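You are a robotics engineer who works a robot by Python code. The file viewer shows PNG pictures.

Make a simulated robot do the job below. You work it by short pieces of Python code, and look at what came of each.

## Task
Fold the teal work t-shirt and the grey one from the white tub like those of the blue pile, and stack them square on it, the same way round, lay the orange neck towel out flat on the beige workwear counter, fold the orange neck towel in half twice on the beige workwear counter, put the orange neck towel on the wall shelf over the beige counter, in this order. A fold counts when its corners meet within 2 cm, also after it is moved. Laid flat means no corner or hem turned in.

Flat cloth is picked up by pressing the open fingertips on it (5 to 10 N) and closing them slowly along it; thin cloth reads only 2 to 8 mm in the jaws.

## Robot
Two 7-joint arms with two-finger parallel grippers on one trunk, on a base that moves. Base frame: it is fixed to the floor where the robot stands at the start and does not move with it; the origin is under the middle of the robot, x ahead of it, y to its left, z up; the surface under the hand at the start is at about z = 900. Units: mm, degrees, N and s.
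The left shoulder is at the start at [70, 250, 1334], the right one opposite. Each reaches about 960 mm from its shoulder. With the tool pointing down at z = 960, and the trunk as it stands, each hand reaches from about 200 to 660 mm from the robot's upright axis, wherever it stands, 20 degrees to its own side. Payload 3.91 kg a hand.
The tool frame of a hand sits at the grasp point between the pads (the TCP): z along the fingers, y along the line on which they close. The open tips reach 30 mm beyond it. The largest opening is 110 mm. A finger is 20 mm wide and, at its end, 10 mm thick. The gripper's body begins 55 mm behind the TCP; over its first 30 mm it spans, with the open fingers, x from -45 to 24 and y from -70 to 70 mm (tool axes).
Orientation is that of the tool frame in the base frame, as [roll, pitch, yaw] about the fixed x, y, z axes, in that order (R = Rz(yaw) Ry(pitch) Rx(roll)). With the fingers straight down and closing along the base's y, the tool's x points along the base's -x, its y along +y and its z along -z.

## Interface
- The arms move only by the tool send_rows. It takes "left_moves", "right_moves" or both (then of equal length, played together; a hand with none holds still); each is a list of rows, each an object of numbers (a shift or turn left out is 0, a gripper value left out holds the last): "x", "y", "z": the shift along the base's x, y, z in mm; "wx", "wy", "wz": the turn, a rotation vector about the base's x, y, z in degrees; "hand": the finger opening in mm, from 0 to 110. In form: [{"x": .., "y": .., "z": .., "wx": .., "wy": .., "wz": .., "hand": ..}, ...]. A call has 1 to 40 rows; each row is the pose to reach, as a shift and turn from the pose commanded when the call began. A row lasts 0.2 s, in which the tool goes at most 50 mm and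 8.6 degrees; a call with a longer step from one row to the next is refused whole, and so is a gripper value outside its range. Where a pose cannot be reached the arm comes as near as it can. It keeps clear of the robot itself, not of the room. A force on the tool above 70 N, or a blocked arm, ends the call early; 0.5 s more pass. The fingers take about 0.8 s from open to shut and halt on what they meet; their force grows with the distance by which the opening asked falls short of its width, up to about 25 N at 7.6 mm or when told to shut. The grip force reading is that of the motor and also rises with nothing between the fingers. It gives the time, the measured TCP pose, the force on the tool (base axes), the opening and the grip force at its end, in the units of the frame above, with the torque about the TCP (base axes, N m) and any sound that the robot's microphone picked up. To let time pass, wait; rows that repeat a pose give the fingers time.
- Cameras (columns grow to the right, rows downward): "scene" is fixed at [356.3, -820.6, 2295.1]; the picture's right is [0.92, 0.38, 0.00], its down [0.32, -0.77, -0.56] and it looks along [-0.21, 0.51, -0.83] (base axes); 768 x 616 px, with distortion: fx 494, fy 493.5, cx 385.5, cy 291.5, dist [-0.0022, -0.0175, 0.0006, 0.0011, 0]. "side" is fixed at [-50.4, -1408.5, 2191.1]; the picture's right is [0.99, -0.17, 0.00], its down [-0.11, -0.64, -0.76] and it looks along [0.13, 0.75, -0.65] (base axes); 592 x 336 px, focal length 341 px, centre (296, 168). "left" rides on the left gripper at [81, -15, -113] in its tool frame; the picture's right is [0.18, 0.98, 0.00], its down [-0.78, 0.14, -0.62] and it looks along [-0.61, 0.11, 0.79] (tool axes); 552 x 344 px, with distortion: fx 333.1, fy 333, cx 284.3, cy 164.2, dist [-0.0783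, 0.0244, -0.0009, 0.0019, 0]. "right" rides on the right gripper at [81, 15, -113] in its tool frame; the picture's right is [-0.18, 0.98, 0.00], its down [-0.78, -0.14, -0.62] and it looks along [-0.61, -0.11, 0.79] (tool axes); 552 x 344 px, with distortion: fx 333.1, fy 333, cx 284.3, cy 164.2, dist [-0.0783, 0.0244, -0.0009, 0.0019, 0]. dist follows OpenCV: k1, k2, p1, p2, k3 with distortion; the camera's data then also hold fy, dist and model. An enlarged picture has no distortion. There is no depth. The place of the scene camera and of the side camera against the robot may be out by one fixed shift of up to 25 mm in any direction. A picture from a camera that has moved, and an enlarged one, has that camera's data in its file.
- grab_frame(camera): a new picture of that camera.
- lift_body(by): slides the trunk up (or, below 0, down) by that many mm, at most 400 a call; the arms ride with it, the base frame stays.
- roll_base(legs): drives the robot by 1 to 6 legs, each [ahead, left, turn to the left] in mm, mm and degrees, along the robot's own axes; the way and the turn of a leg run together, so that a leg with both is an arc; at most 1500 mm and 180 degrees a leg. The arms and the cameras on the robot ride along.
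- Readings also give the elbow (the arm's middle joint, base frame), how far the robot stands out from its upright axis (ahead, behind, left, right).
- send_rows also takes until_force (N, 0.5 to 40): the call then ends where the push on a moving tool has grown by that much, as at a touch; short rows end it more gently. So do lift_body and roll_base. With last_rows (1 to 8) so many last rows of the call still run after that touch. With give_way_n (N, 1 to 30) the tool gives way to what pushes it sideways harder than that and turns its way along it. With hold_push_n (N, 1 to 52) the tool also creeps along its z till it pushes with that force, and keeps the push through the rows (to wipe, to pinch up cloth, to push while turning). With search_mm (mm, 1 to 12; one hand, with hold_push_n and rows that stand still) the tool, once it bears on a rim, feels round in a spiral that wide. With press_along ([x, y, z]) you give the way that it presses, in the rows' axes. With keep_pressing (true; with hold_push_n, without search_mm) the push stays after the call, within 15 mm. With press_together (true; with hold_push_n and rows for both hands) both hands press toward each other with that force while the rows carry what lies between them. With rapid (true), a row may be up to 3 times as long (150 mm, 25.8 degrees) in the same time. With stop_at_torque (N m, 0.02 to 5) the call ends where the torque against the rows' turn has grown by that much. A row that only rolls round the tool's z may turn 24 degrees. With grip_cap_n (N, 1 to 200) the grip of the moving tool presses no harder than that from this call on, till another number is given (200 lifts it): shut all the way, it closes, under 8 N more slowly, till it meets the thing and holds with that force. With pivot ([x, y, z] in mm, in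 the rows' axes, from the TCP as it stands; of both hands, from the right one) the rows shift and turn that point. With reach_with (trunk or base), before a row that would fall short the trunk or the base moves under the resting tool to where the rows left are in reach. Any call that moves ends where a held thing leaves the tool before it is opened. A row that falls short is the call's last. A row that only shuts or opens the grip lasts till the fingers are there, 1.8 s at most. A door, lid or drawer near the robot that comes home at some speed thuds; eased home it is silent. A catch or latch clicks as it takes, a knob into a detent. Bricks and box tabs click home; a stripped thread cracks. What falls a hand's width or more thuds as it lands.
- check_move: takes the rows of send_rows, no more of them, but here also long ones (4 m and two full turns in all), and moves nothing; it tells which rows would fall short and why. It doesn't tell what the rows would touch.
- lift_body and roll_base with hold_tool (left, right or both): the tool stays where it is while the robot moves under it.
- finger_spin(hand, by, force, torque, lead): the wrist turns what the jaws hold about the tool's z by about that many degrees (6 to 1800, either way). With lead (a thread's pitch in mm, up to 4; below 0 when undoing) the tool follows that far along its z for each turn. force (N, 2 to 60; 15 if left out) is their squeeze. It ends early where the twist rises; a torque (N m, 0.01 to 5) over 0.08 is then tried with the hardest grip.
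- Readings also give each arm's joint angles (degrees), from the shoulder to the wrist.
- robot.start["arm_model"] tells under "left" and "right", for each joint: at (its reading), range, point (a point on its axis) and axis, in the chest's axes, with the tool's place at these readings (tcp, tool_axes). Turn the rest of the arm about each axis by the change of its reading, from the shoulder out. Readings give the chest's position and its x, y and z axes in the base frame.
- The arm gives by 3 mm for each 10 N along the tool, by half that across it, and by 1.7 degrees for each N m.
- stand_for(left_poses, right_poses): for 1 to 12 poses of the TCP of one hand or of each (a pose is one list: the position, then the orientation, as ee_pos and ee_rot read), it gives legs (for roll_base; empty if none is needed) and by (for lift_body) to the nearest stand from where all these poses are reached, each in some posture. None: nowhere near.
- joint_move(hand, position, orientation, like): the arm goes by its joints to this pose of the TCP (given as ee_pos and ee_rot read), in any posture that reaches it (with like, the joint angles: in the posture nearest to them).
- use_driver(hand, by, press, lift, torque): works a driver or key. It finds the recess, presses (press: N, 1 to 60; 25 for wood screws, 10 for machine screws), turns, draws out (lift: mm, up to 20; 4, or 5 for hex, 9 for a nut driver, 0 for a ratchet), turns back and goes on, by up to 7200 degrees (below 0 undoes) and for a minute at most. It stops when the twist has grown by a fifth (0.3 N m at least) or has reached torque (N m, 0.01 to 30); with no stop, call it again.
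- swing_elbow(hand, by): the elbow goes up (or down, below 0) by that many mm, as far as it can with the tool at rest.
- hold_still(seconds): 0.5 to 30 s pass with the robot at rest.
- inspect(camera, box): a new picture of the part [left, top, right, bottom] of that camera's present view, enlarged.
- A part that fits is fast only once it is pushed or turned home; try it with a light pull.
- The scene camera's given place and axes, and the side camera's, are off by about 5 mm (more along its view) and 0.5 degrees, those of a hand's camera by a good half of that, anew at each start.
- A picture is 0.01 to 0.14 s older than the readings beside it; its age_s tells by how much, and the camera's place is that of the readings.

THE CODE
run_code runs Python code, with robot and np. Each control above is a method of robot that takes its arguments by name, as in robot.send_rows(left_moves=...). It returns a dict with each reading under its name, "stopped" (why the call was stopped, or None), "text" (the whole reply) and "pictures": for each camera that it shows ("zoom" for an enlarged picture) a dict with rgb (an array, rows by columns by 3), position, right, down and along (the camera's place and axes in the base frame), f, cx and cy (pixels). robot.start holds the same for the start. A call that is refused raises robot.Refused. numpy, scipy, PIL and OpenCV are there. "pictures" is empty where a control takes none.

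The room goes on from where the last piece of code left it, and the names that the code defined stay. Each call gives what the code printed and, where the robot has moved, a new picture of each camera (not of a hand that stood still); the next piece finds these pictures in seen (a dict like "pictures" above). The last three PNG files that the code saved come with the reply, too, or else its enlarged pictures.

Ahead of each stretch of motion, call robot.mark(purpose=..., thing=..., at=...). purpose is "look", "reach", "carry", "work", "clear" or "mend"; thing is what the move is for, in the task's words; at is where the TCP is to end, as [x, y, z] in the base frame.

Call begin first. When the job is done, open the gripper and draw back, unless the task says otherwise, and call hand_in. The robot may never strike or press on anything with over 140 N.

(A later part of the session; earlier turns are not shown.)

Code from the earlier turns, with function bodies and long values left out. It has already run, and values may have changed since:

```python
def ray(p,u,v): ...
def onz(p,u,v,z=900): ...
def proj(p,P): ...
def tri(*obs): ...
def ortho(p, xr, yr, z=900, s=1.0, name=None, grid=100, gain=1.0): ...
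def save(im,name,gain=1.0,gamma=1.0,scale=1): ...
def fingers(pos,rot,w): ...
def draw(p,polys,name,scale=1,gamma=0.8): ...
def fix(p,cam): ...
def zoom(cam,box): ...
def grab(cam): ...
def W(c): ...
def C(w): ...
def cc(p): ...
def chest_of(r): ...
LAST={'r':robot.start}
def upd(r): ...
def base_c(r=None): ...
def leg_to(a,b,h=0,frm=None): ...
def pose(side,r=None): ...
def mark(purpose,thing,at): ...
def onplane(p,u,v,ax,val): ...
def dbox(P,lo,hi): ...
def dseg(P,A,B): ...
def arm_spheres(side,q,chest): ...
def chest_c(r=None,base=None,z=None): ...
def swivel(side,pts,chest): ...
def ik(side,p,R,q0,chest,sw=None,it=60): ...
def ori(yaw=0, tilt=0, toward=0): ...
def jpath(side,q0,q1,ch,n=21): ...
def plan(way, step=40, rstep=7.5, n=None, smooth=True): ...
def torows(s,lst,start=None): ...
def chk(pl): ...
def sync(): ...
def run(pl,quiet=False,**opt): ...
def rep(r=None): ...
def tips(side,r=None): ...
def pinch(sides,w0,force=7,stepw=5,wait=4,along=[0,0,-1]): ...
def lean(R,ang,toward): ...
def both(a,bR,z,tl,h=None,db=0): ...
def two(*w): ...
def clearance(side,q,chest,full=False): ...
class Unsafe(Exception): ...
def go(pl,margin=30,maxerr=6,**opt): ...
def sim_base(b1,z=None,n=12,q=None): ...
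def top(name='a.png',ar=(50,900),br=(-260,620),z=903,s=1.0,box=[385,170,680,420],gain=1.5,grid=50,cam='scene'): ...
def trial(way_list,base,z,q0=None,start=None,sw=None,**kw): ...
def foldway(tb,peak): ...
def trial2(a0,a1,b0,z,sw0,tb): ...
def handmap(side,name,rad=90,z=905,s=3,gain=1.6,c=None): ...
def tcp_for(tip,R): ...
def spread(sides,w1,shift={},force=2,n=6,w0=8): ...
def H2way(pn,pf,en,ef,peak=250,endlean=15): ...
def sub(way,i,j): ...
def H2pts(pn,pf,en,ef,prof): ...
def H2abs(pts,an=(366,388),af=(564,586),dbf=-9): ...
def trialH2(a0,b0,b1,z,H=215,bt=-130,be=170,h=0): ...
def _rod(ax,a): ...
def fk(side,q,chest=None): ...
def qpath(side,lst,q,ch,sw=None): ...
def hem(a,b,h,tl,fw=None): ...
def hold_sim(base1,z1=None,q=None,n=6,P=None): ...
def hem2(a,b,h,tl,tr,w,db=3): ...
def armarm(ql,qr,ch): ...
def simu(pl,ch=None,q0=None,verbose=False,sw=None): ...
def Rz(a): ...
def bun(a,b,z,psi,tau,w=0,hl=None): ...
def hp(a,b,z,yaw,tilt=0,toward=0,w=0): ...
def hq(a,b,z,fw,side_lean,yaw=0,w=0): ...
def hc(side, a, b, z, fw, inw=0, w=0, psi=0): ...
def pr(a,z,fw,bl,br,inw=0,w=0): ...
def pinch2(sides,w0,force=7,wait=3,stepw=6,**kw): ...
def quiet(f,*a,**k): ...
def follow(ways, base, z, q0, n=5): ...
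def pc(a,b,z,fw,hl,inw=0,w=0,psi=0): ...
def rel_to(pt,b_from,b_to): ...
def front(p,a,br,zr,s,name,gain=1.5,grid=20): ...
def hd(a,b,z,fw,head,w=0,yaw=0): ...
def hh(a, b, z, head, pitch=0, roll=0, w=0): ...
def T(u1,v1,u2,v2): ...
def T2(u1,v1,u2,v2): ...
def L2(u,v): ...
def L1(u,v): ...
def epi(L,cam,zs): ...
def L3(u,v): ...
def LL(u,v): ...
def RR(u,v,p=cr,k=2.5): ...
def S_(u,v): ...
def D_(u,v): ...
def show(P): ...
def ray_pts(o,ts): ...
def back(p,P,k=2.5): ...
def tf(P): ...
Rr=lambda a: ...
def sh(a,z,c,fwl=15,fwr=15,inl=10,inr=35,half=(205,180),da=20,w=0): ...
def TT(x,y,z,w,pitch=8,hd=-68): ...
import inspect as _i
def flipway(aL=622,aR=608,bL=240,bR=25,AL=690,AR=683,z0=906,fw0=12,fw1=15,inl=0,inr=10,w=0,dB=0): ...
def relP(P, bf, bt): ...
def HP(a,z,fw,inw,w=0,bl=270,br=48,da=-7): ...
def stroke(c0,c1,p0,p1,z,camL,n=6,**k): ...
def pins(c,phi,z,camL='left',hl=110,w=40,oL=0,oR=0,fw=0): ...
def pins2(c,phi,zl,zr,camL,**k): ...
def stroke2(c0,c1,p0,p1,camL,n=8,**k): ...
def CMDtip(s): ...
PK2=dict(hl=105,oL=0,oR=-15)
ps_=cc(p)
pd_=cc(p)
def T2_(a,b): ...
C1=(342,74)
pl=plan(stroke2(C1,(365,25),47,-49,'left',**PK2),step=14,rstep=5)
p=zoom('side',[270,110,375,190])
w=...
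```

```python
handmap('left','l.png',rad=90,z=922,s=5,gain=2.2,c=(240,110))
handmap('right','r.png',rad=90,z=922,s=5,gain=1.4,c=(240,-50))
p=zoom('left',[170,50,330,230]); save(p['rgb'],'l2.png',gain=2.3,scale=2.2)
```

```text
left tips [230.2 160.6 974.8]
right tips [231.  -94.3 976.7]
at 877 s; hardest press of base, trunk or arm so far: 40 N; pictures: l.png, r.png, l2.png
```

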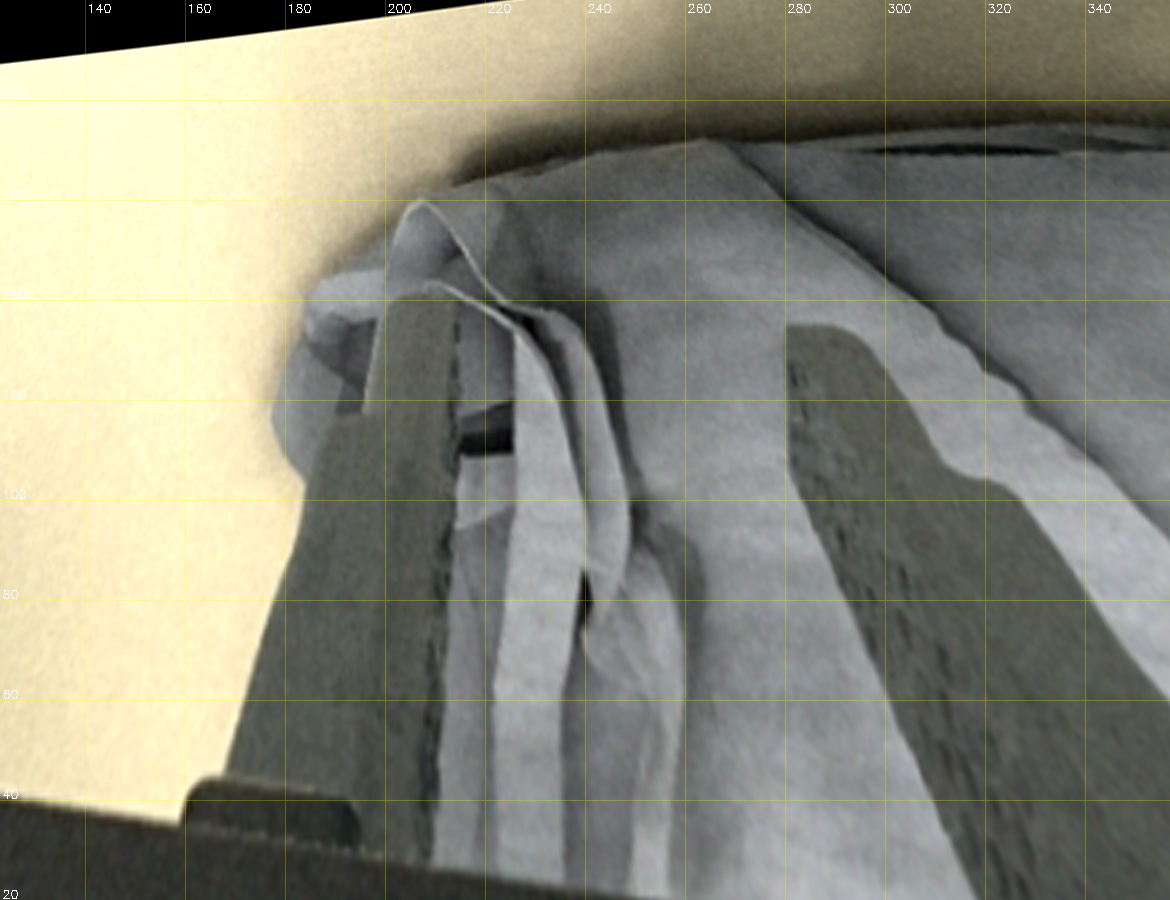

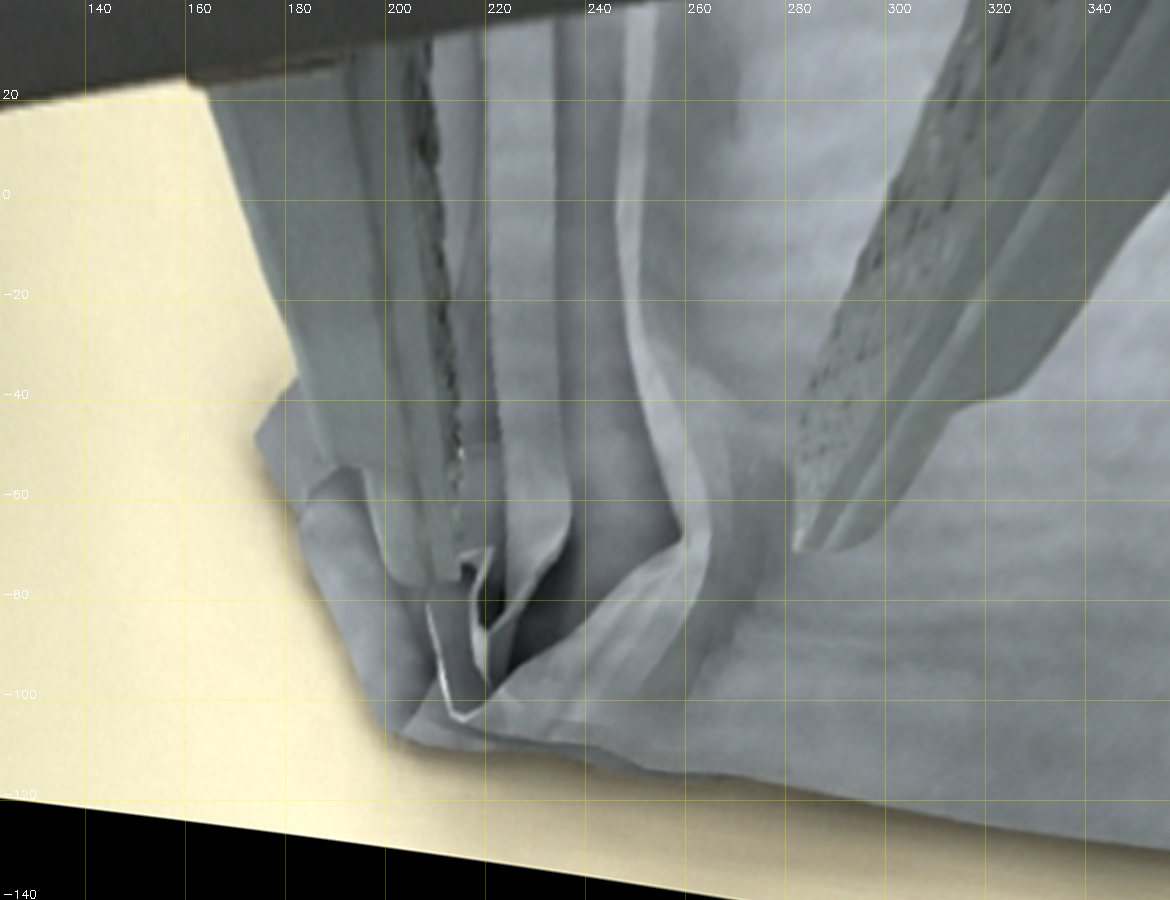

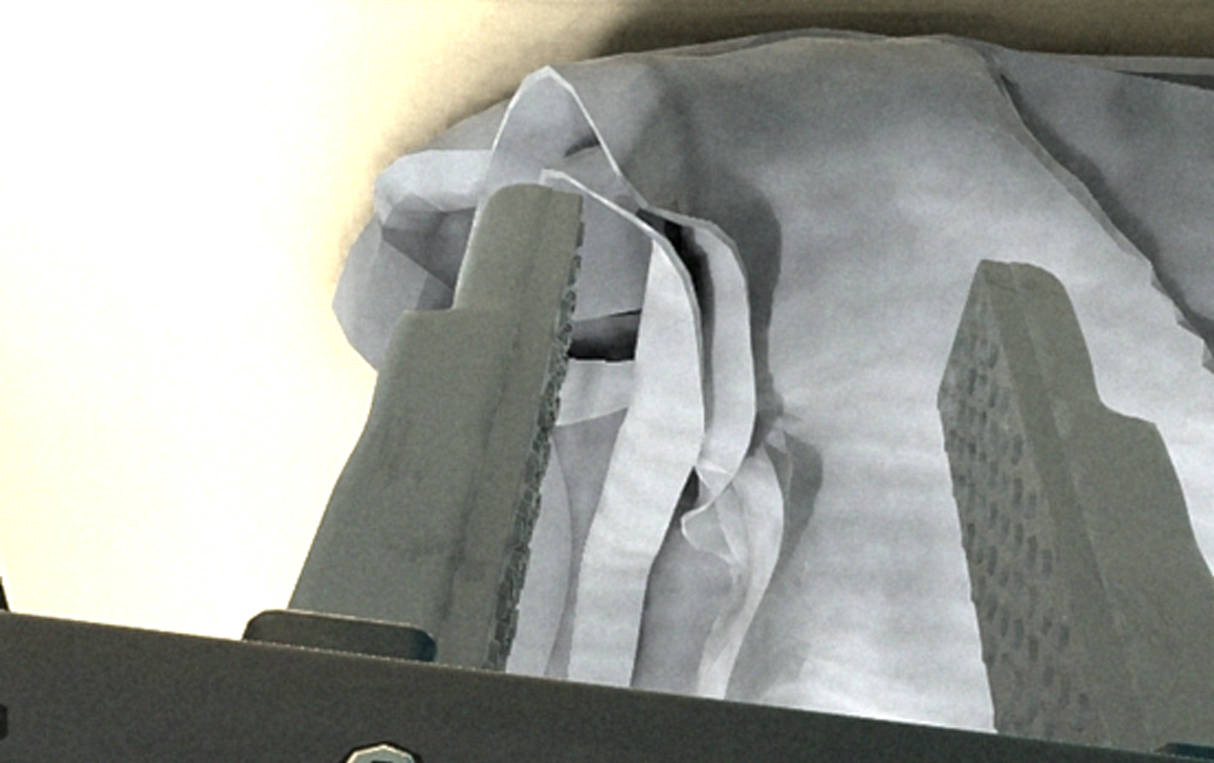

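```python
mark('work','grey t-shirt',(208,118,916))
def SW(a,z,fw,w=0,bl=118,br=-66): return (hc('left',a,bl,z,fw,4,w),hc('right',a+6,br,z,fw,4,w))
w=two(SW(275,950,10,8),SW(285,924,12,6))
r=go(plan(w,step=22),margin=28)
w=two(SW(272,916,13,6),SW(240,916,15,6),SW(212,916,17,6),SW(203,922,18,6),SW(215,955,14,10),SW(290,965,6,30))
r=go(plan(w,step=11),margin=28)
top('s1.png',(80,630),(-200,350),915,1.8,[400,220,600,400])
save(grab('left')['rgb'],'l.png',scale=2,gain=2)
save(grab('right')['rgb'],'r.png',scale=2,gain=1.3)
```

```text
sim left 5 rows; clear (78, 'counter', 18, 4) err 0 q [46, 29, -61, 93, 47, -84, -44] elb [ -26.  391. 1117.] sw 60
 sim right 5 rows; clear (78, 'counter', 17, 4) err 0 q [62, 25, -86, 93, 54, -77, -15] elb [ 127. -429. 1189.] sw 78
 arm-arm (58, 20, 20, 3)
t 878.9 stopped: None | base [-316.2  -73.4    6.5] chest z 1357.3
  left tcp [280.1 120.5 953. ] z [0.2, -0.07, -0.98] y [0.98, -0.01, 0.21] F [-0.8  0.5  0.3] w 5.5 g 0.0 elb [ -28.  391. 1117.] q [46, 29, -61, 94, 47, -84, -44] sw 60 clr 80 counter
  right tcp [284.7 -67.2 953.2] z [0.21, 0.07, -0.98] y [-0.98, -0.0, -0.21] F [-0.5  0.3  1. ] w 6.3 g 0.0 elb [ 127. -430. 1190.] q [63, 26, -86, 94, 54, -77, -14] sw 78 clr 80 counter
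  extra {'hardest press of base, trunk or arm so far': '40 N', 'stops so far': 1}
 sim left 19 rows; clear (65, 'counter', 18, 6) err 0 q [51, 27, -59, 91, 54, -92, -45] elb [  -3.  383. 1135.] sw 59
 sim right 19 rows; clear (65, 'counter', 17, 6) err 0 q [66, 25, -83, 91, 64, -82, -18] elb [ 138. -426. 1208.] sw 77
 arm-arm (58, 20, 20, 0)
t 884.2 stopped: None | base [-316.2  -73.4    6.5] chest z 1357.6
  left tcp [286.3 119.6 994.7] z [0.11, -0.07, -0.99] y [0.99, 0.0, 0.11] F [-0.7  0.5  0.2] w 30.0 g 0.0 elb [  -6.  383. 1135.] q [50, 28, -59, 92, 54, -92, -44] sw 58 clr 84 shelf
  right tcp [293.7 -69.2 993.9] z [0.1, 0.06, -0.99] y [-0.99, -0.0, -0.1] F [-1.2  0.2  0.3] w 30.3 g 0.0 elb [ 137. -427. 1210.] q [66, 25, -83, 92, 64, -82, -18] sw 77 clr 123 pile
  extra {'hardest press of base, trunk or arm so far': '40 N', 'stops so far': 1}
at 884 s; hardest press of base, trunk or arm so far: 40 N; pictures: scene, right, left, side, s1.png, l.png, r.png
```

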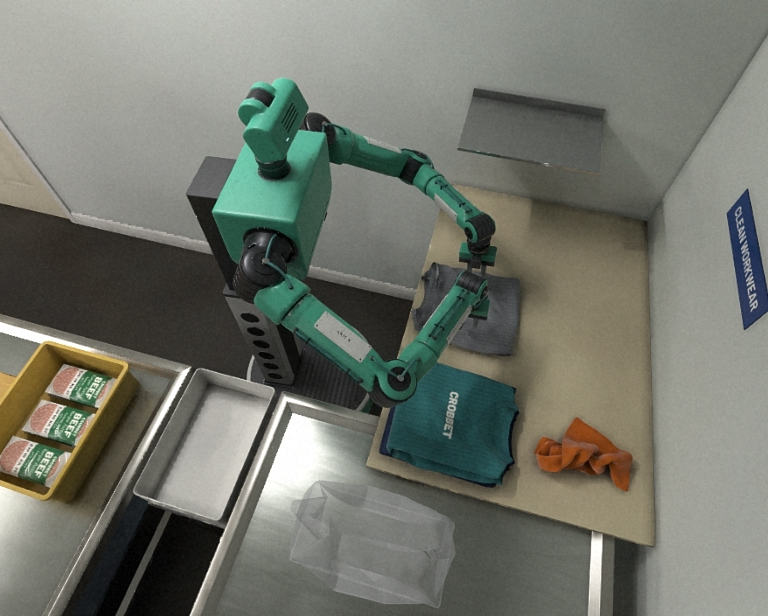

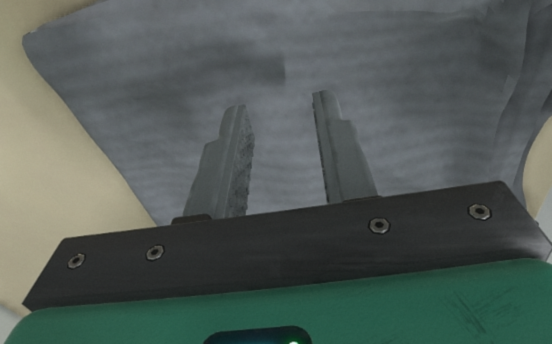

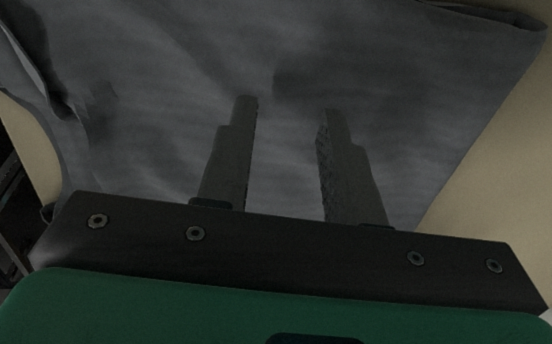

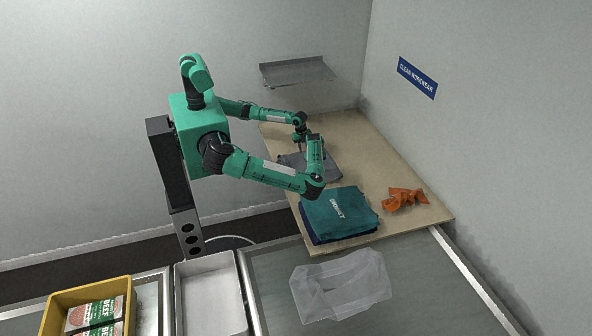

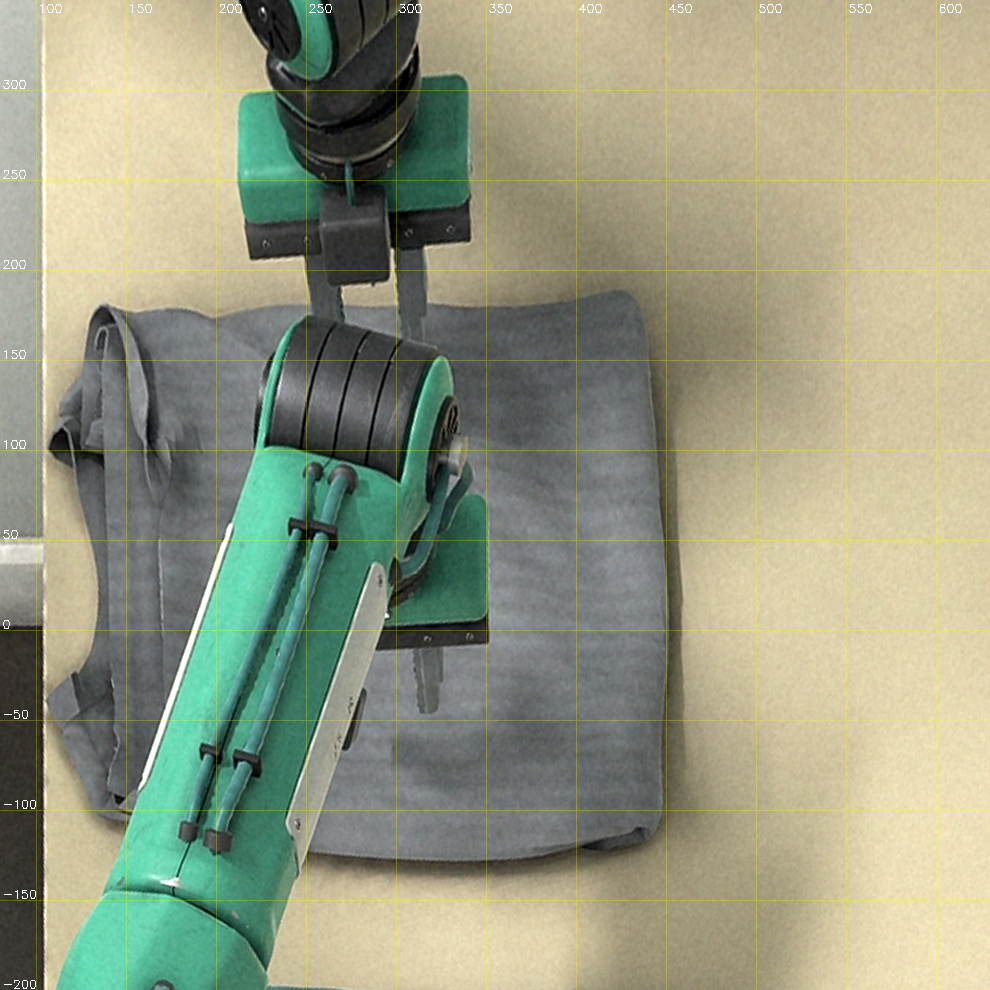

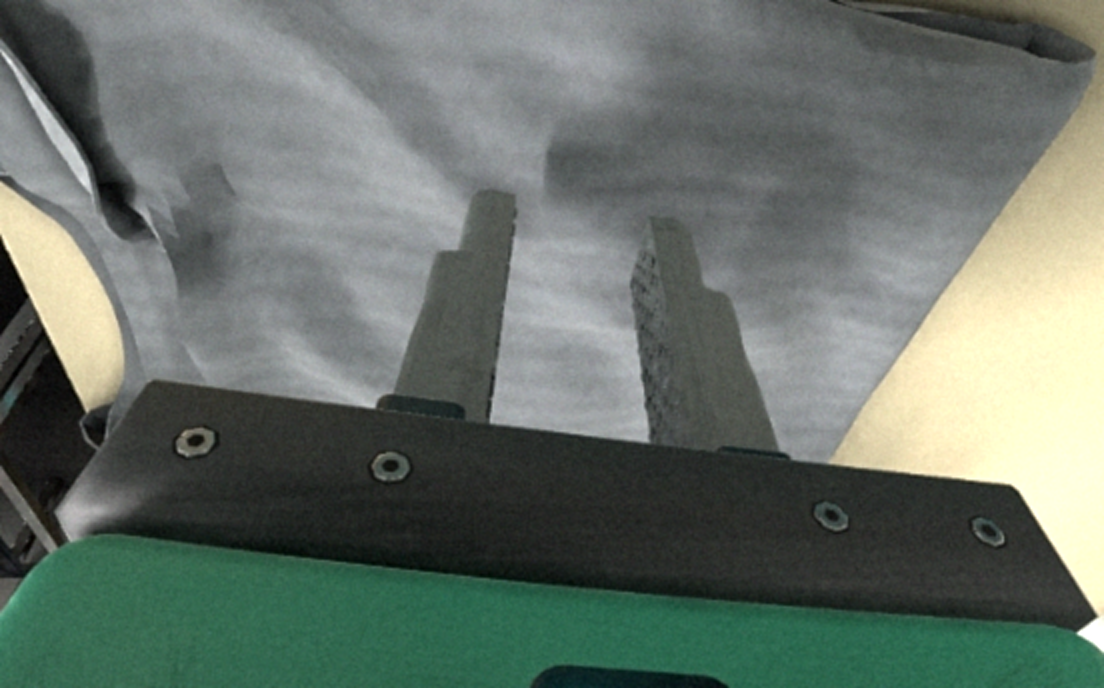

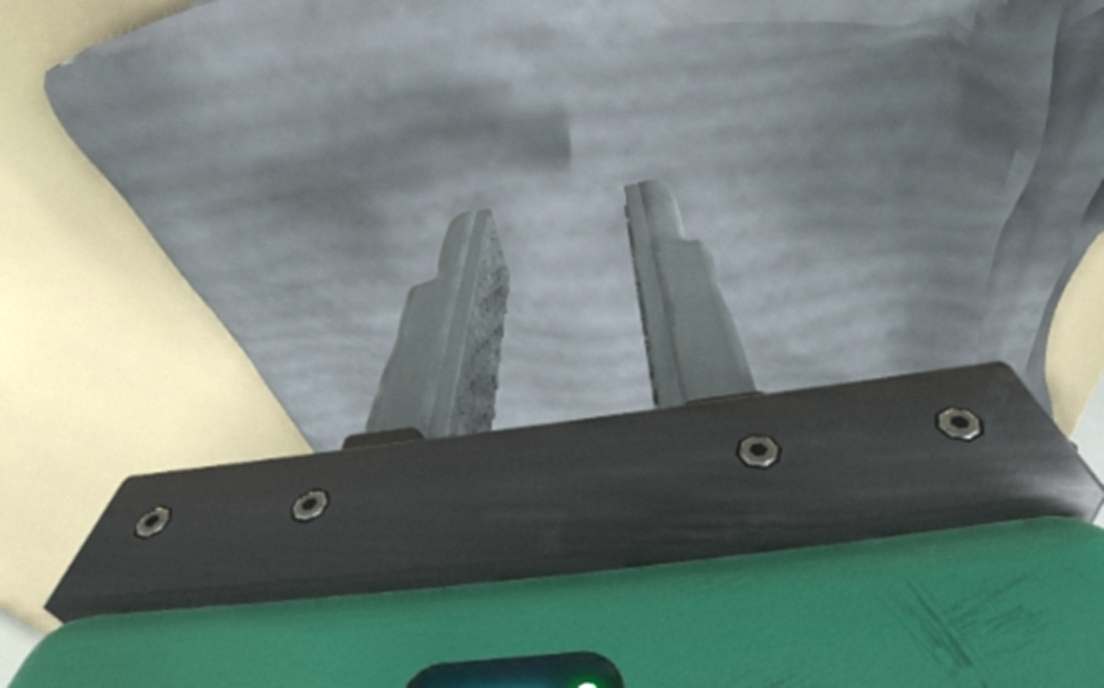

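```python
mark('work','grey t-shirt',(205,95,912))
def PS(a,db,z,zr=None): return (hc('left',a,122+db,z,1,4,30),hc('right',a,-70+db,z if zr is None else zr,1,4,30))
r=go(plan(two(PS(285,0,932)),step=20),margin=28)
r=go(plan(two(PS(285,0,905)),n=5),margin=28,until_force=2.5)
r=upd(robot.send_rows(left_moves=[{}]*3,right_moves=[{}]*3,hold_push_n=4,press_along=[0,0,-1])); sync(); rep()
zl,zr=CMDtip('left')[2],CMDtip('right')[2]
r=go(plan(two(PS(200,-26,zl,zr)),step=12),margin=25,hold_push_n=4,press_along=[0,0,-1])
top('s1.png',(-30,520),(-220,330),912,1.8,[370,220,570,400])
p=zoom('side',[255,120,350,190]); save(p['rgb'],'s.png',gain=1.6,scale=2)
```

```text
sim left 2 rows; clear (93, 'shelf', 10, 0) err 0 q [50, 26, -60, 86, 56, -92, -48] elb [  -3.  374. 1127.] sw 59
 sim right 2 rows; clear (92, 'pile', 19, 1) err 0 q [64, 24, -83, 88, 67, -81, -21] elb [ 133. -422. 1194.] sw 77
t 885.1 stopped: None | base [-316.2  -73.4    6.5] chest z 1357.7
  left tcp [285.  123.9 962.1] z [0.02, -0.07, -1.0] y [1.0, -0.01, 0.02] F [-0.2  0.3  0.4] w 30.0 g 0.1 elb [  -6.  375. 1127.] q [49, 26, -60, 87, 56, -92, -48] sw 59 clr 98 counter
  right tcp [284.3 -71.6 962. ] z [0.02, 0.07, -1.0] y [-1.0, -0.0, -0.02] F [-0.8  0.4  0.6] w 30.3 g 0.1 elb [ 131. -424. 1194.] q [64, 25, -83, 88, 66, -81, -20] sw 77 clr 94 pile
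  extra {'hardest press of base, trunk or arm so far': '40 N', 'stops so far': 1}
 sim left 5 rows; clear (69, 'counter', 18, 4) err 0 q [48, 25, -61, 84, 54, -90, -49] elb [  -8.  370. 1118.] sw 59
 sim right 5 rows; clear (69, 'pile', 19, 4) err 0 q [62, 24, -84, 85, 65, -78, -22] elb [ 128. -418. 1182.] sw 77
t 886.8 stopped: stopped in row 5 (left hand): the force on the tool changed by as much as was asked; the commanded pose now lies on the row's line, as far along as the tool got | base [-316.2  -73.4    6.5] chest z 1357.6
  left tcp [284.2 124.1 943.6] z [0.02, -0.07, -1.0] y [1.0, 0.0, 0.02] F [-0.2  0.4  3. ] w 30.0 g 0.0 elb [ -10.  372. 1121.] q [48, 26, -60, 86, 55, -91, -48] sw 59 clr 79 counter
  right tcp [285.2 -72.3 943.6] z [0.02, 0.07, -1.0] y [-1.0, 0.0, -0.02] F [-1.1  0.   2. ] w 30.3 g 0.1 elb [ 128. -421. 1185.] q [62, 24, -83, 87, 65, -80, -21] sw 76 clr 78 pile
  extra {'hardest press of base, trunk or arm so far': '40 N', 'stops so far': 1, 'stopped in row 5 (left hand)': "the force on the tool changed by as much as was asked; the commanded pose now lies on the row's line, as far along as the tool got"}
t 887.9 stopped: None | base [-316.2  -73.4    6.5] chest z 1357.7
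  left tcp [283.9 124.1 942.8] z [0.02, -0.07, -1.0] y [1.0, 0.0, 0.02] F [0.1 0.2 3.9] w 30.0 g 0.1 elb [ -10.  372. 1121.] q [48, 26, -60, 85, 55, -90, -48] sw 59 clr 78 counter
  right tcp [284.7 -72.3 942.7] z [0.02, 0.07, -1.0] y [-1.0, 0.0, -0.02] F [-1.1  0.   3. ] w 30.0 g 0.1 elb [ 127. -421. 1185.] q [62, 24, -83, 87, 65, -79, -21] sw 76 clr 77 pile
  extra {'left_mean force': [-0.11, 0.31, 3.01], 'right_mean force': [-0.96, 0.06, 2.51], 'hardest press of base, trunk or arm so far': '40 N', 'stops so far': 1}
 sim left 8 rows; clear (77, 'counter', 18, 7) err 0 q [43, 29, -62, 100, 52, -93, -38] elb [ -44.  392. 1101.] sw 58
 sim right 8 rows; clear (64, 'pile', 19, 7) err 0 q [59, 31, -85, 103, 61, -81, -12] elb [ 105. -468. 1176.] sw 77
t 890.0 stopped: None | base [-316.2  -73.4    6.5] chest z 1357.6
  left tcp [201.1  98.6 942.3] z [0.02, -0.07, -1.0] y [1.0, -0.0, 0.02] F [1.  0.9 3.8] w 30.0 g 0.0 elb [ -46.  393. 1101.] q [42, 30, -61, 101, 52, -93, -38] sw 58 clr 78 counter
  right tcp [200.  -97.7 941.9] z [0.02, 0.07, -1.0] y [-1.0, -0.0, -0.02] F [-0.   0.5  4.1] w 30.0 g 0.1 elb [ 102. -468. 1173.] q [58, 31, -85, 103, 60, -81, -12] sw 76 clr 65 pile
  extra {'hardest press of base, trunk or arm so far': '40 N', 'stops so far': 1}
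at 892 s; hardest press of base, trunk or arm so far: 40 N; pictures: scene, right, left, side, s1.png, s.png
```

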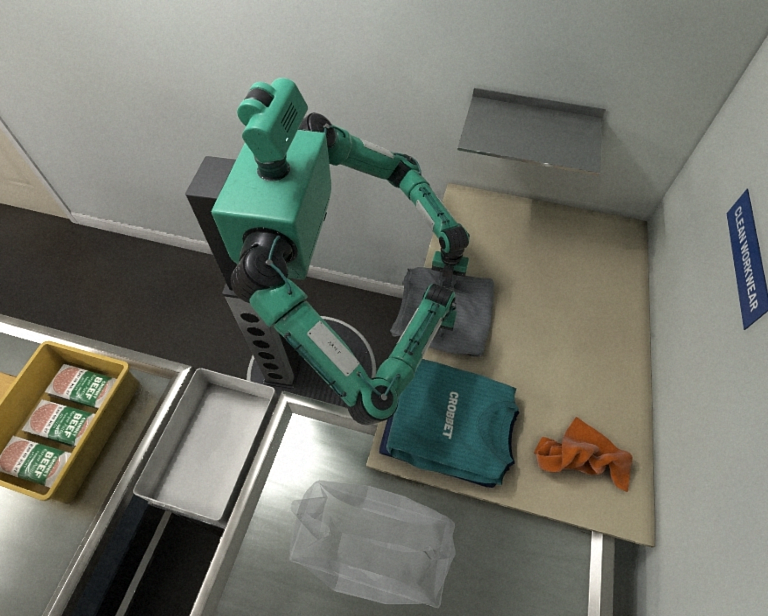

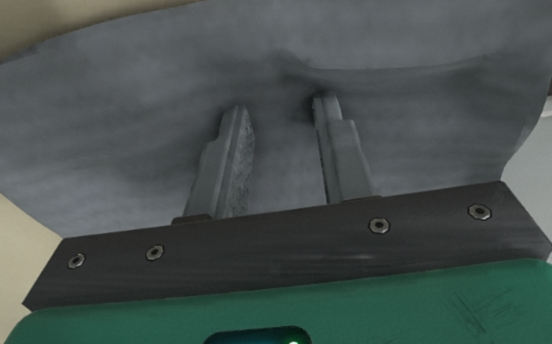

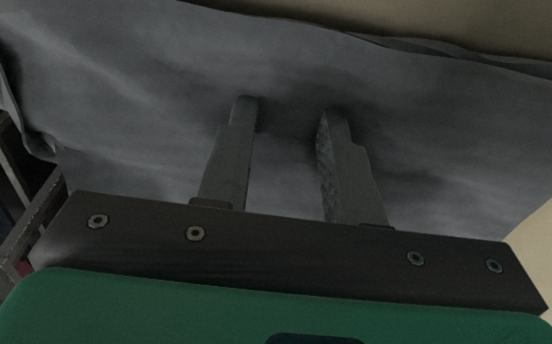

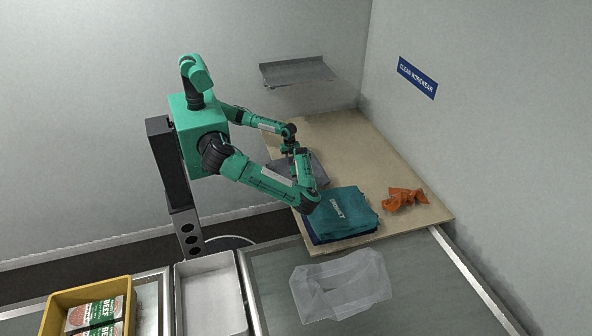

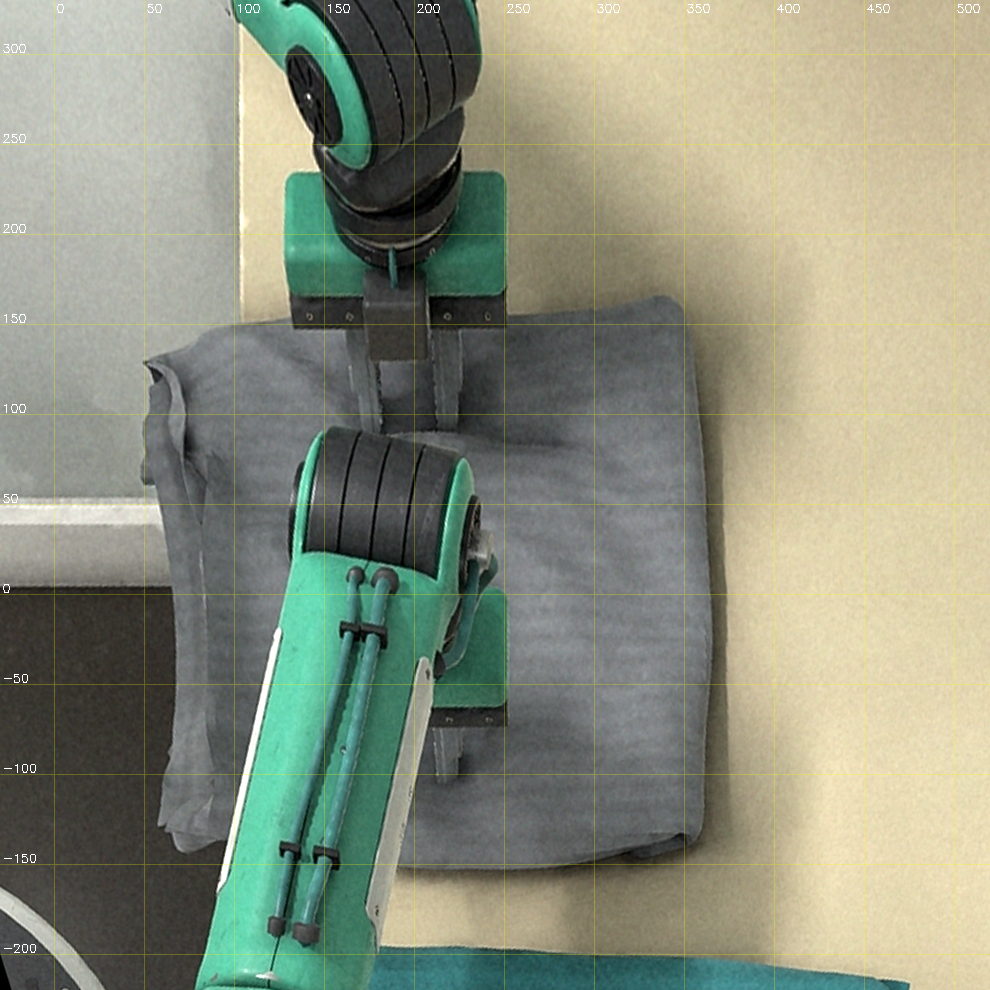

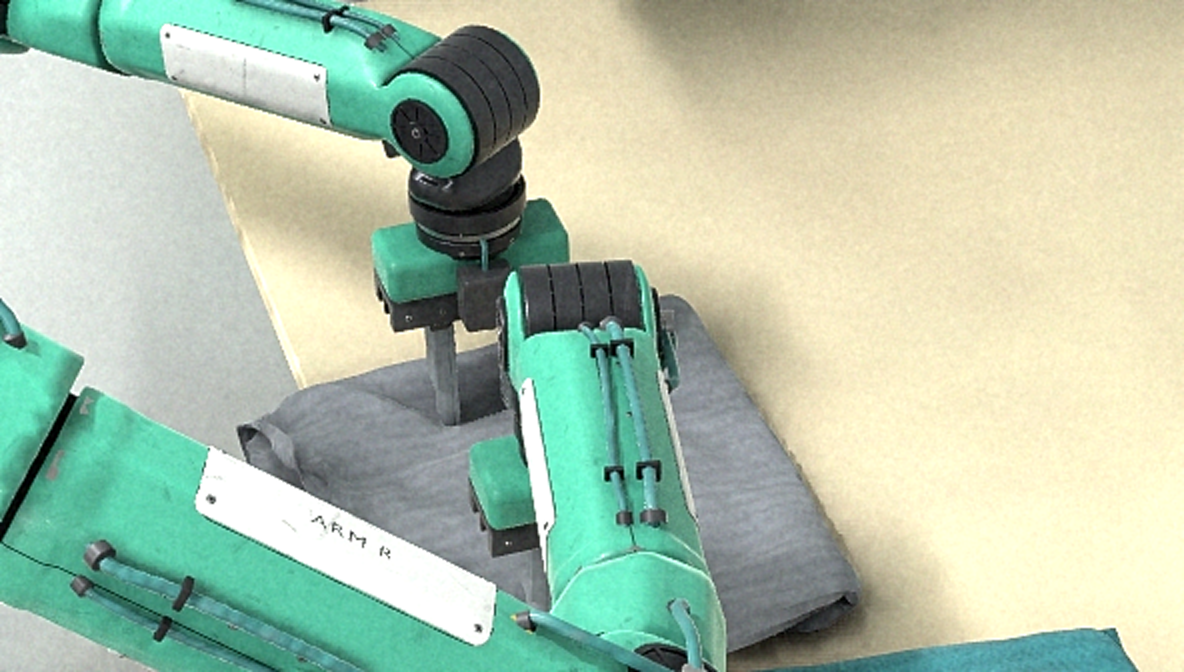

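```python
b1=base_c(); SC=(-520,-70,0)
up=two((hc('left',205,100,950,8,6,40),hc('right',205,-96,950,8,6,40)),(hc('left',225,115,1000,35,12,60),hc('right',225,-80,1000,35,12,60)))
q=trial([up],b1,1358); sim_base(SC,q=q)
for swing in (None,):
    w=two(pr(12,1020,65,113,-113,15,78),pr(5,1031,90,113,-113,15,78))
    q1=trial([w],SC,1358,q0=q)
    for z in (1358,1300,1250,1215): print(z,[clearance(s,q1[s],chest_c(base=SC,z=z)) for s in ('left','right')])
    q2=trial([two(pr(107,885,90,113,-113,15,78)),two(pr(95,907,90,113,-113,15,0))],SC,1215,q0=q1)
```

```text
sim left 5 rows; clear (73, 'lwall', 7, 4) err 0 q [37, 42, -57, 120, 32, -72, -36] elb [-113.  457. 1116.] sw 61
 sim right 5 rows; clear (92, 'pile', 19, 0) err 0 q [60, 36, -87, 121, 26, -79, 1] elb [  94. -496. 1189.] sw 77
 sim base {'left': (73, 'lwall', 7, np.float64(0.0)), 'right': (102, 'pile', 19, np.float64(0.09))}
 sim left 8 rows; clear (44, 'lwall', 7, 3) err 0 q [-3, 43, -40, 122, -63, -35, 3] elb [-454.  445. 1058.] sw 54
 sim right 8 rows; clear (160, 'steel', 10, 7) err 0 q [48, 34, -103, 117, -52, -79, 13] elb [-200. -528. 1126.] sw 77
1358 [(84.78437159132147, 'lwall', 7), (160.32763733384294, 'steel', 10)]
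1300 [(84.78437159132147, 'lwall', 7), (103.23131891083048, 'steel', 10)]
1250 [(84.78437159132147, 'lwall', 7), (54.87594678014017, 'steel', 10)]
1215 [(84.78437159132147, 'lwall', 7), (22.536177566749288, 'steel', 10)]
 sim left 3 rows; clear (64, 'counter', 17, 2) err 0 q [10, 38, -41, 109, -55, -29, 0] elb [-380.  419.  901.] sw 53
 sim right 3 rows; clear (27, 'steel', 10, 0) err 0 q [54, 32, -99, 105, -46, -68, 19] elb [-171. -514. 1006.] sw 82
 sim left 1 rows; clear (74, 'counter', 18, 0) err 0 q [11, 41, -42, 114, -50, -32, -3] elb [-379.  432.  912.] sw 55
 sim right 1 rows; clear (47, 'steel', 10, 0) err 0 q [55, 33, -99, 109, -44, -70, 16] elb [-171. -521. 1013.] sw 82
at 892 s; hardest press of base, trunk or arm so far: 40 N; pictures: none, as the robot has not moved
```

```python
for zc in (1215,1240):
  ch=chest_c(base=SC,z=zc)
  for inw in (15,8):
    P=pr(5,888,90,113,-113,inw,78)
    for s,i,sws in (('left',0,(25,35,45)),('right',1,(60,75,85,95))):
        out=[]
        for sw in sws:
            qq,e1,e2=ik(s,P[i][0],P[i][1],q1[s],ch,sw)
            out.append((sw,round(clearance(s,qq,ch)[0]),clearance(s,qq,ch)[1],round(e1,1),np.round(qq).astype(int).tolist()))
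        print(zc,inw,s); [print('    ',o) for o in out]
```

```text
1215 15 left
     (25, 165, 'counter', 0.0, [-17, 22, -17, 122, -36, -13, -40])
     (35, 159, 'lwall', 0.0, [-14, 30, -23, 122, -53, -20, -17])
     (45, 117, 'lwall', 0.1, [-9, 37, -31, 122, -61, -27, -5])
1215 15 right
     (60, -20, 'steel', 0.0, [31, 35, -84, 117, -57, -67, 4])
     (75, 19, 'steel', 0.0, [46, 34, -101, 117, -52, -77, 12])
     (85, 41, 'steel', 0.0, [56, 32, -112, 117, -48, -84, 18])
     (95, 65, 'steel', 0.0, [64, 28, -122, 117, -44, -91, 24])
1215 8 left
     (25, 166, 'counter', 0.0, [-15, 23, -23, 122, -57, -25, -20])
     (35, 152, 'lwall', 0.0, [-11, 31, -31, 122, -61, -33, -11])
     (45, 114, 'lwall', 0.0, [-5, 38, -39, 122, -63, -41, -3])
1215 8 right
     (60, -20, 'steel', 0.0, [35, 31, -89, 116, -55, -78, 4])
     (75, 25, 'steel', 0.0, [49, 30, -104, 116, -49, -88, 12])
     (85, 52, 'steel', 0.0, [58, 27, -114, 116, -44, -95, 18])
     (95, 81, 'steel', 0.1, [66, 23, -124, 116, -38, -101, 24])
1240 15 left
     (25, 165, 'counter', 0.0, [-18, 21, -17, 119, -50, -11, -26])
     (35, 163, 'lwall', 0.0, [-14, 29, -24, 119, -64, -18, -7])
     (45, 121, 'lwall', 0.1, [-10, 36, -32, 119, -68, -26, 2])
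1240 15 right
     (60, -1, 'steel', 0.0, [30, 34, -85, 114, -60, -66, 7])
     (75, 28, 'steel', 0.0, [45, 34, -102, 114, -55, -77, 15])
     (85, 49, 'steel', 0.0, [54, 31, -113, 114, -50, -84, 20])
     (95, 72, 'steel', 0.0, [62, 28, -123, 114, -46, -90, 26])
1240 8 left
     (25, 166, 'counter', 0.0, [-16, 23, -24, 119, -65, -23, -12])
     (35, 156, 'lwall', 0.0, [-11, 30, -31, 119, -68, -32, -4])
     (45, 118, 'lwall', 0.0, [-5, 37, -40, 119, -68, -40, 2])
1240 8 right
     (60, -1, 'steel', 0.0, [34, 31, -89, 113, -57, -77, 7])
     (75, 36, 'steel', 0.0, [47, 29, -105, 113, -51, -88, 14])
     (85, 62, 'steel', 0.0, [56, 26, -115, 113, -46, -94, 20])
     (95, 89, 'steel', 0.1, [63, 22, -124, 113, -40, -100, 26])
at 892 s; hardest press of base, trunk or arm so far: 40 N; pictures: none, as the robot has not moved
```

```python
mark('reach','grey t-shirt',(77,113,888))
r=go(plan(up,step=30),margin=30)
r=upd(robot.roll_base(legs=[leg_to(*SC)])); sync(); rep()
r=upd(robot.swing_elbow(hand='left',by=-80)); sync()
r=upd(robot.swing_elbow(hand='right',by=50)); sync(); rep()
w=two(pr(8,1004,65,113,-113,15,78),pr(-8,1003,90,113,-113,15,78))
r=go(plan(w,step=30),margin=40)
for z in (1300,1240): print(z,[clearance(s,np.array(LAST['r'][s+'_joint angles']),chest_c(base=base_c(),z=z)) for s in ('left','right')])
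p=zoom('side',[255,120,350,190]); save(p['rgb'],'s.png',gain=1.6,scale=2)
```

```text
sim left 5 rows; clear (71, 'lwall', 7, 4) err 0 q [36, 42, -57, 121, 31, -72, -35] elb [-109.  459. 1116.] sw 61
 sim right 5 rows; clear (89, 'pile', 19, 0) err 0 q [60, 36, -88, 122, 26, -79, 2] elb [  96. -496. 1188.] sw 77
t 893.3 stopped: None | base [-316.2  -73.4    6.5] chest z 1358.1
  left tcp [ 207.2  120.8 1023. ] z [0.56, -0.2, -0.8] y [0.82, 0.0, 0.57] F [-0.5  0.3  0.3] w 59.9 g 0.0 elb [-111.  459. 1116.] q [36, 42, -57, 122, 31, -72, -34] sw 61 clr 70 lwall
  right tcp [ 207.8  -86.  1023.2] z [0.56, 0.21, -0.8] y [-0.82, 0.0, -0.57] F [-0.5  0.1  0.6] w 59.9 g 0.0 elb [  94. -498. 1188.] q [59, 36, -88, 122, 25, -79, 2] sw 77 clr 103 pile
  extra {'hardest press of base, trunk or arm so far': '40 N', 'stops so far': 1}
t 895.6 stopped: None | base [-521.4  -67.5   -0.4] chest z 1358.1
  left tcp [  22.4   64.1 1022.1] z [0.53, -0.27, -0.8] y [0.82, -0.09, 0.57] F [-0.1  0.5  0.2] w 59.9 g 0.1 elb [-256.  437. 1116.] q [36, 42, -57, 122, 31, -72, -35] sw 61 clr 93 lwall
  right tcp [  -0.7 -142.3 1022.5] z [0.58, 0.15, -0.8] y [-0.82, 0.09, -0.57] F [-1.  -0.2  1. ] w 59.9 g 0.1 elb [-162. -538. 1188.] q [59, 36, -88, 122, 25, -79, 2] sw 77 clr 176 pile
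  extra {'hardest press of base, trunk or arm so far': '40 N', 'stops so far': 1}
t 897.5 stopped: None | base [-521.3  -67.5   -0.4] chest z 1358.2
  left tcp [  22.    64.7 1022.1] z [0.53, -0.27, -0.8] y [0.82, -0.09, 0.57] F [-0.   0.5  0.2] w 59.9 g 0.0 elb [-309.  371. 1033.] q [20, 30, -36, 122, 26, -81, -52] sw 40 clr 158 lwall
  right tcp [  -1.  -142.1 1022.9] z [0.58, 0.15, -0.8] y [-0.82, 0.09, -0.57] F [-0.7 -0.5  0.4] w 59.9 g 0.2 elb [-139. -536. 1229.] q [68, 36, -97, 122, 27, -76, 9] sw 85 clr 177 pile
  extra {'hardest press of base, trunk or arm so far': '40 N', 'stops so far': 1}
 sim left 8 rows; clear (111, 'lwall', 7, 2) err 0 q [-22, 17, -13, 120, -39, -7, -41] elb [-570.  294.  994.] sw 19
 sim right 8 rows; clear (156, 'steel', 11, 7) err 0 q [53, 31, -114, 115, -52, -85, 20] elb [-173. -510. 1142.] sw 84
t 900.2 stopped: None | base [-521.3  -67.5   -0.4] chest z 1357.6
  left tcp [ -36.8  119.9 1003.4] z [0.97, -0.26, 0.0] y [0.0, 0.0, 1.0] F [-0.6  0.1  0.8] w 78.1 g 0.1 elb [-573.  290.  994.] q [-22, 16, -13, 120, -37, -7, -43] sw 18 clr 189 counter
  right tcp [ -37.9 -120.3 1003. ] z [0.97, 0.26, -0.0] y [-0.0, 0.0, -1.0] F [-0.6  0.1  1. ] w 78.1 g 0.1 elb [-172. -511. 1141.] q [54, 31, -114, 116, -52, -86, 20] sw 84 clr 157 steel
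  extra {'hardest press of base, trunk or arm so far': '40 N', 'stops so far': 1}
1300 [(183.7628813623768, 'counter', 18), (103.62193154067361, 'steel', 10)]
1240 [(184.66541504107266, 'counter', 18), (47.7032064493242, 'steel', 10)]
at 900 s; hardest press of base, trunk or arm so far: 40 N; pictures: scene, right, left, side, s.png
```

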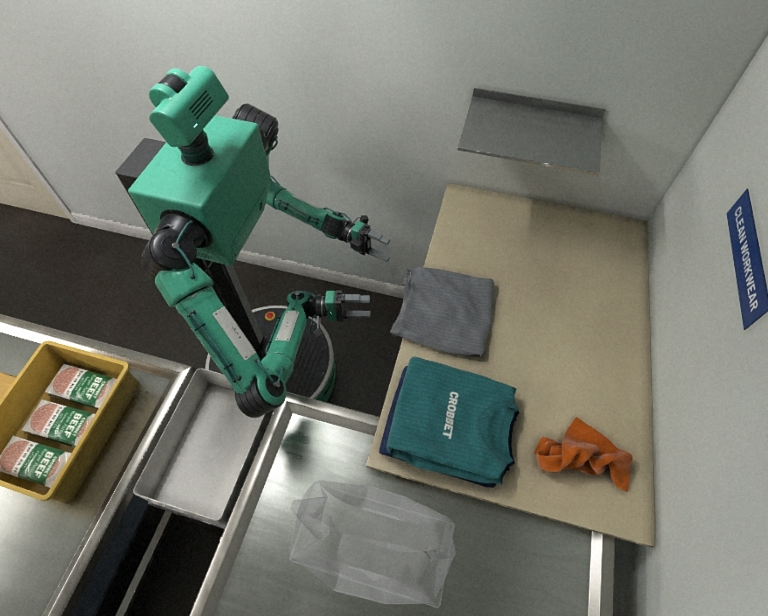

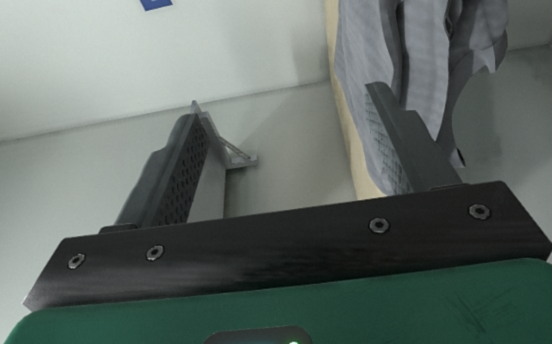

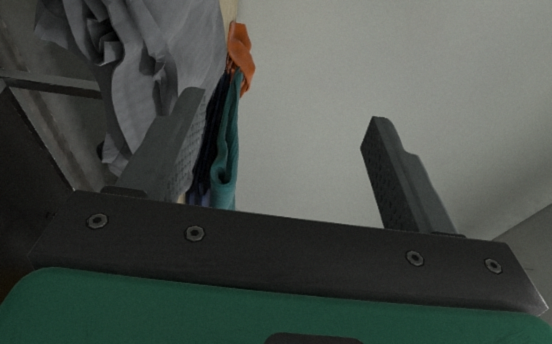

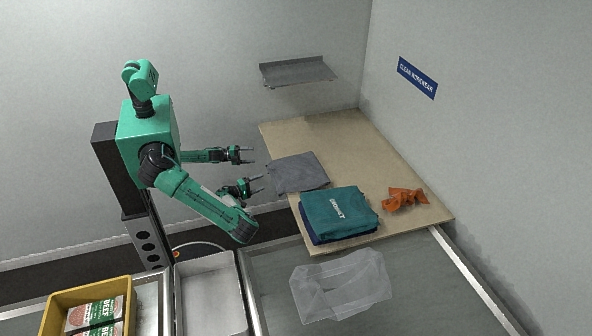

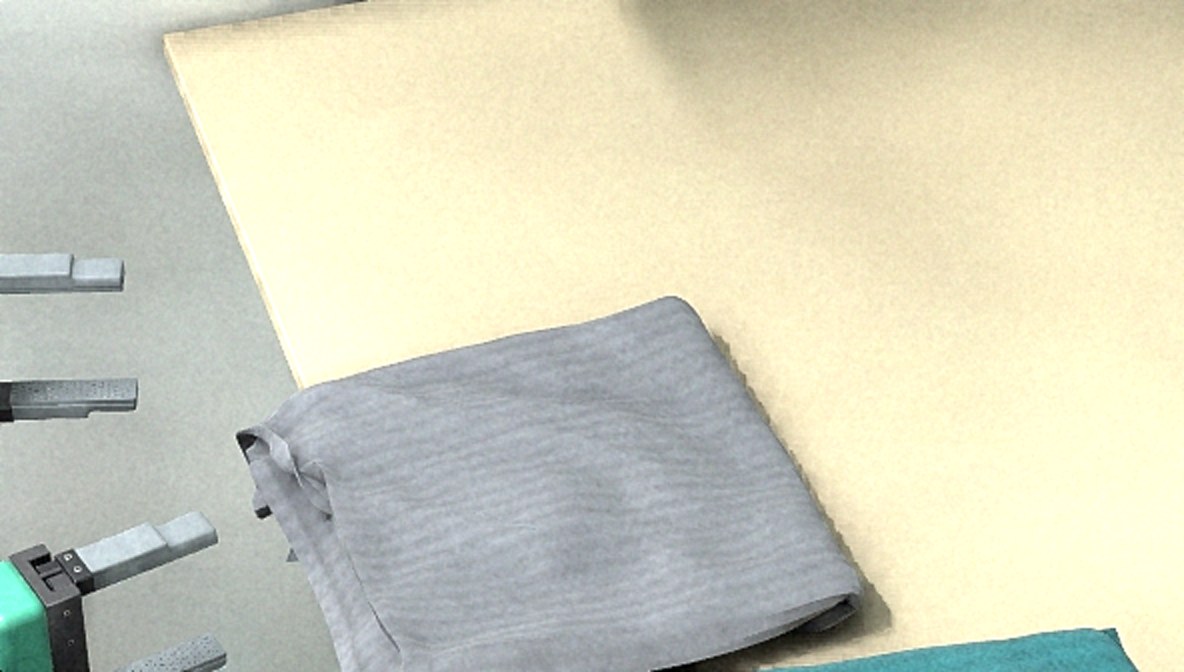

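```python
r=upd(robot.lift_body(by=-118)); sync(); rep()
pL=cc(grab('left')); pR=cc(grab('right'))
save(np.rot90(pL['rgb'],1).copy(),'l.png',scale=2,gain=1.8)
save(np.rot90(pR['rgb'],-1).copy(),'r.png',scale=2,gain=1.3)
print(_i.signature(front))
```

```text
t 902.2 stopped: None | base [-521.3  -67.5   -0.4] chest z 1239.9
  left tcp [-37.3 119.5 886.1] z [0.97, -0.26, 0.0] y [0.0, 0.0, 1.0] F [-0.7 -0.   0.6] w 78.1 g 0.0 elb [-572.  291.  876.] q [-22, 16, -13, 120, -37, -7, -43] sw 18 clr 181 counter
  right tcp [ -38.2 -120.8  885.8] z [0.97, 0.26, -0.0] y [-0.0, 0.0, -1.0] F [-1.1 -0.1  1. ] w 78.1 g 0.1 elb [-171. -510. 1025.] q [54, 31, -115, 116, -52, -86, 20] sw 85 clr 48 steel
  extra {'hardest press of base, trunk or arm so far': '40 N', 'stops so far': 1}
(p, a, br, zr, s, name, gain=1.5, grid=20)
at 902 s; hardest press of base, trunk or arm so far: 40 N; pictures: scene, right, left, side, l.png, r.png
```

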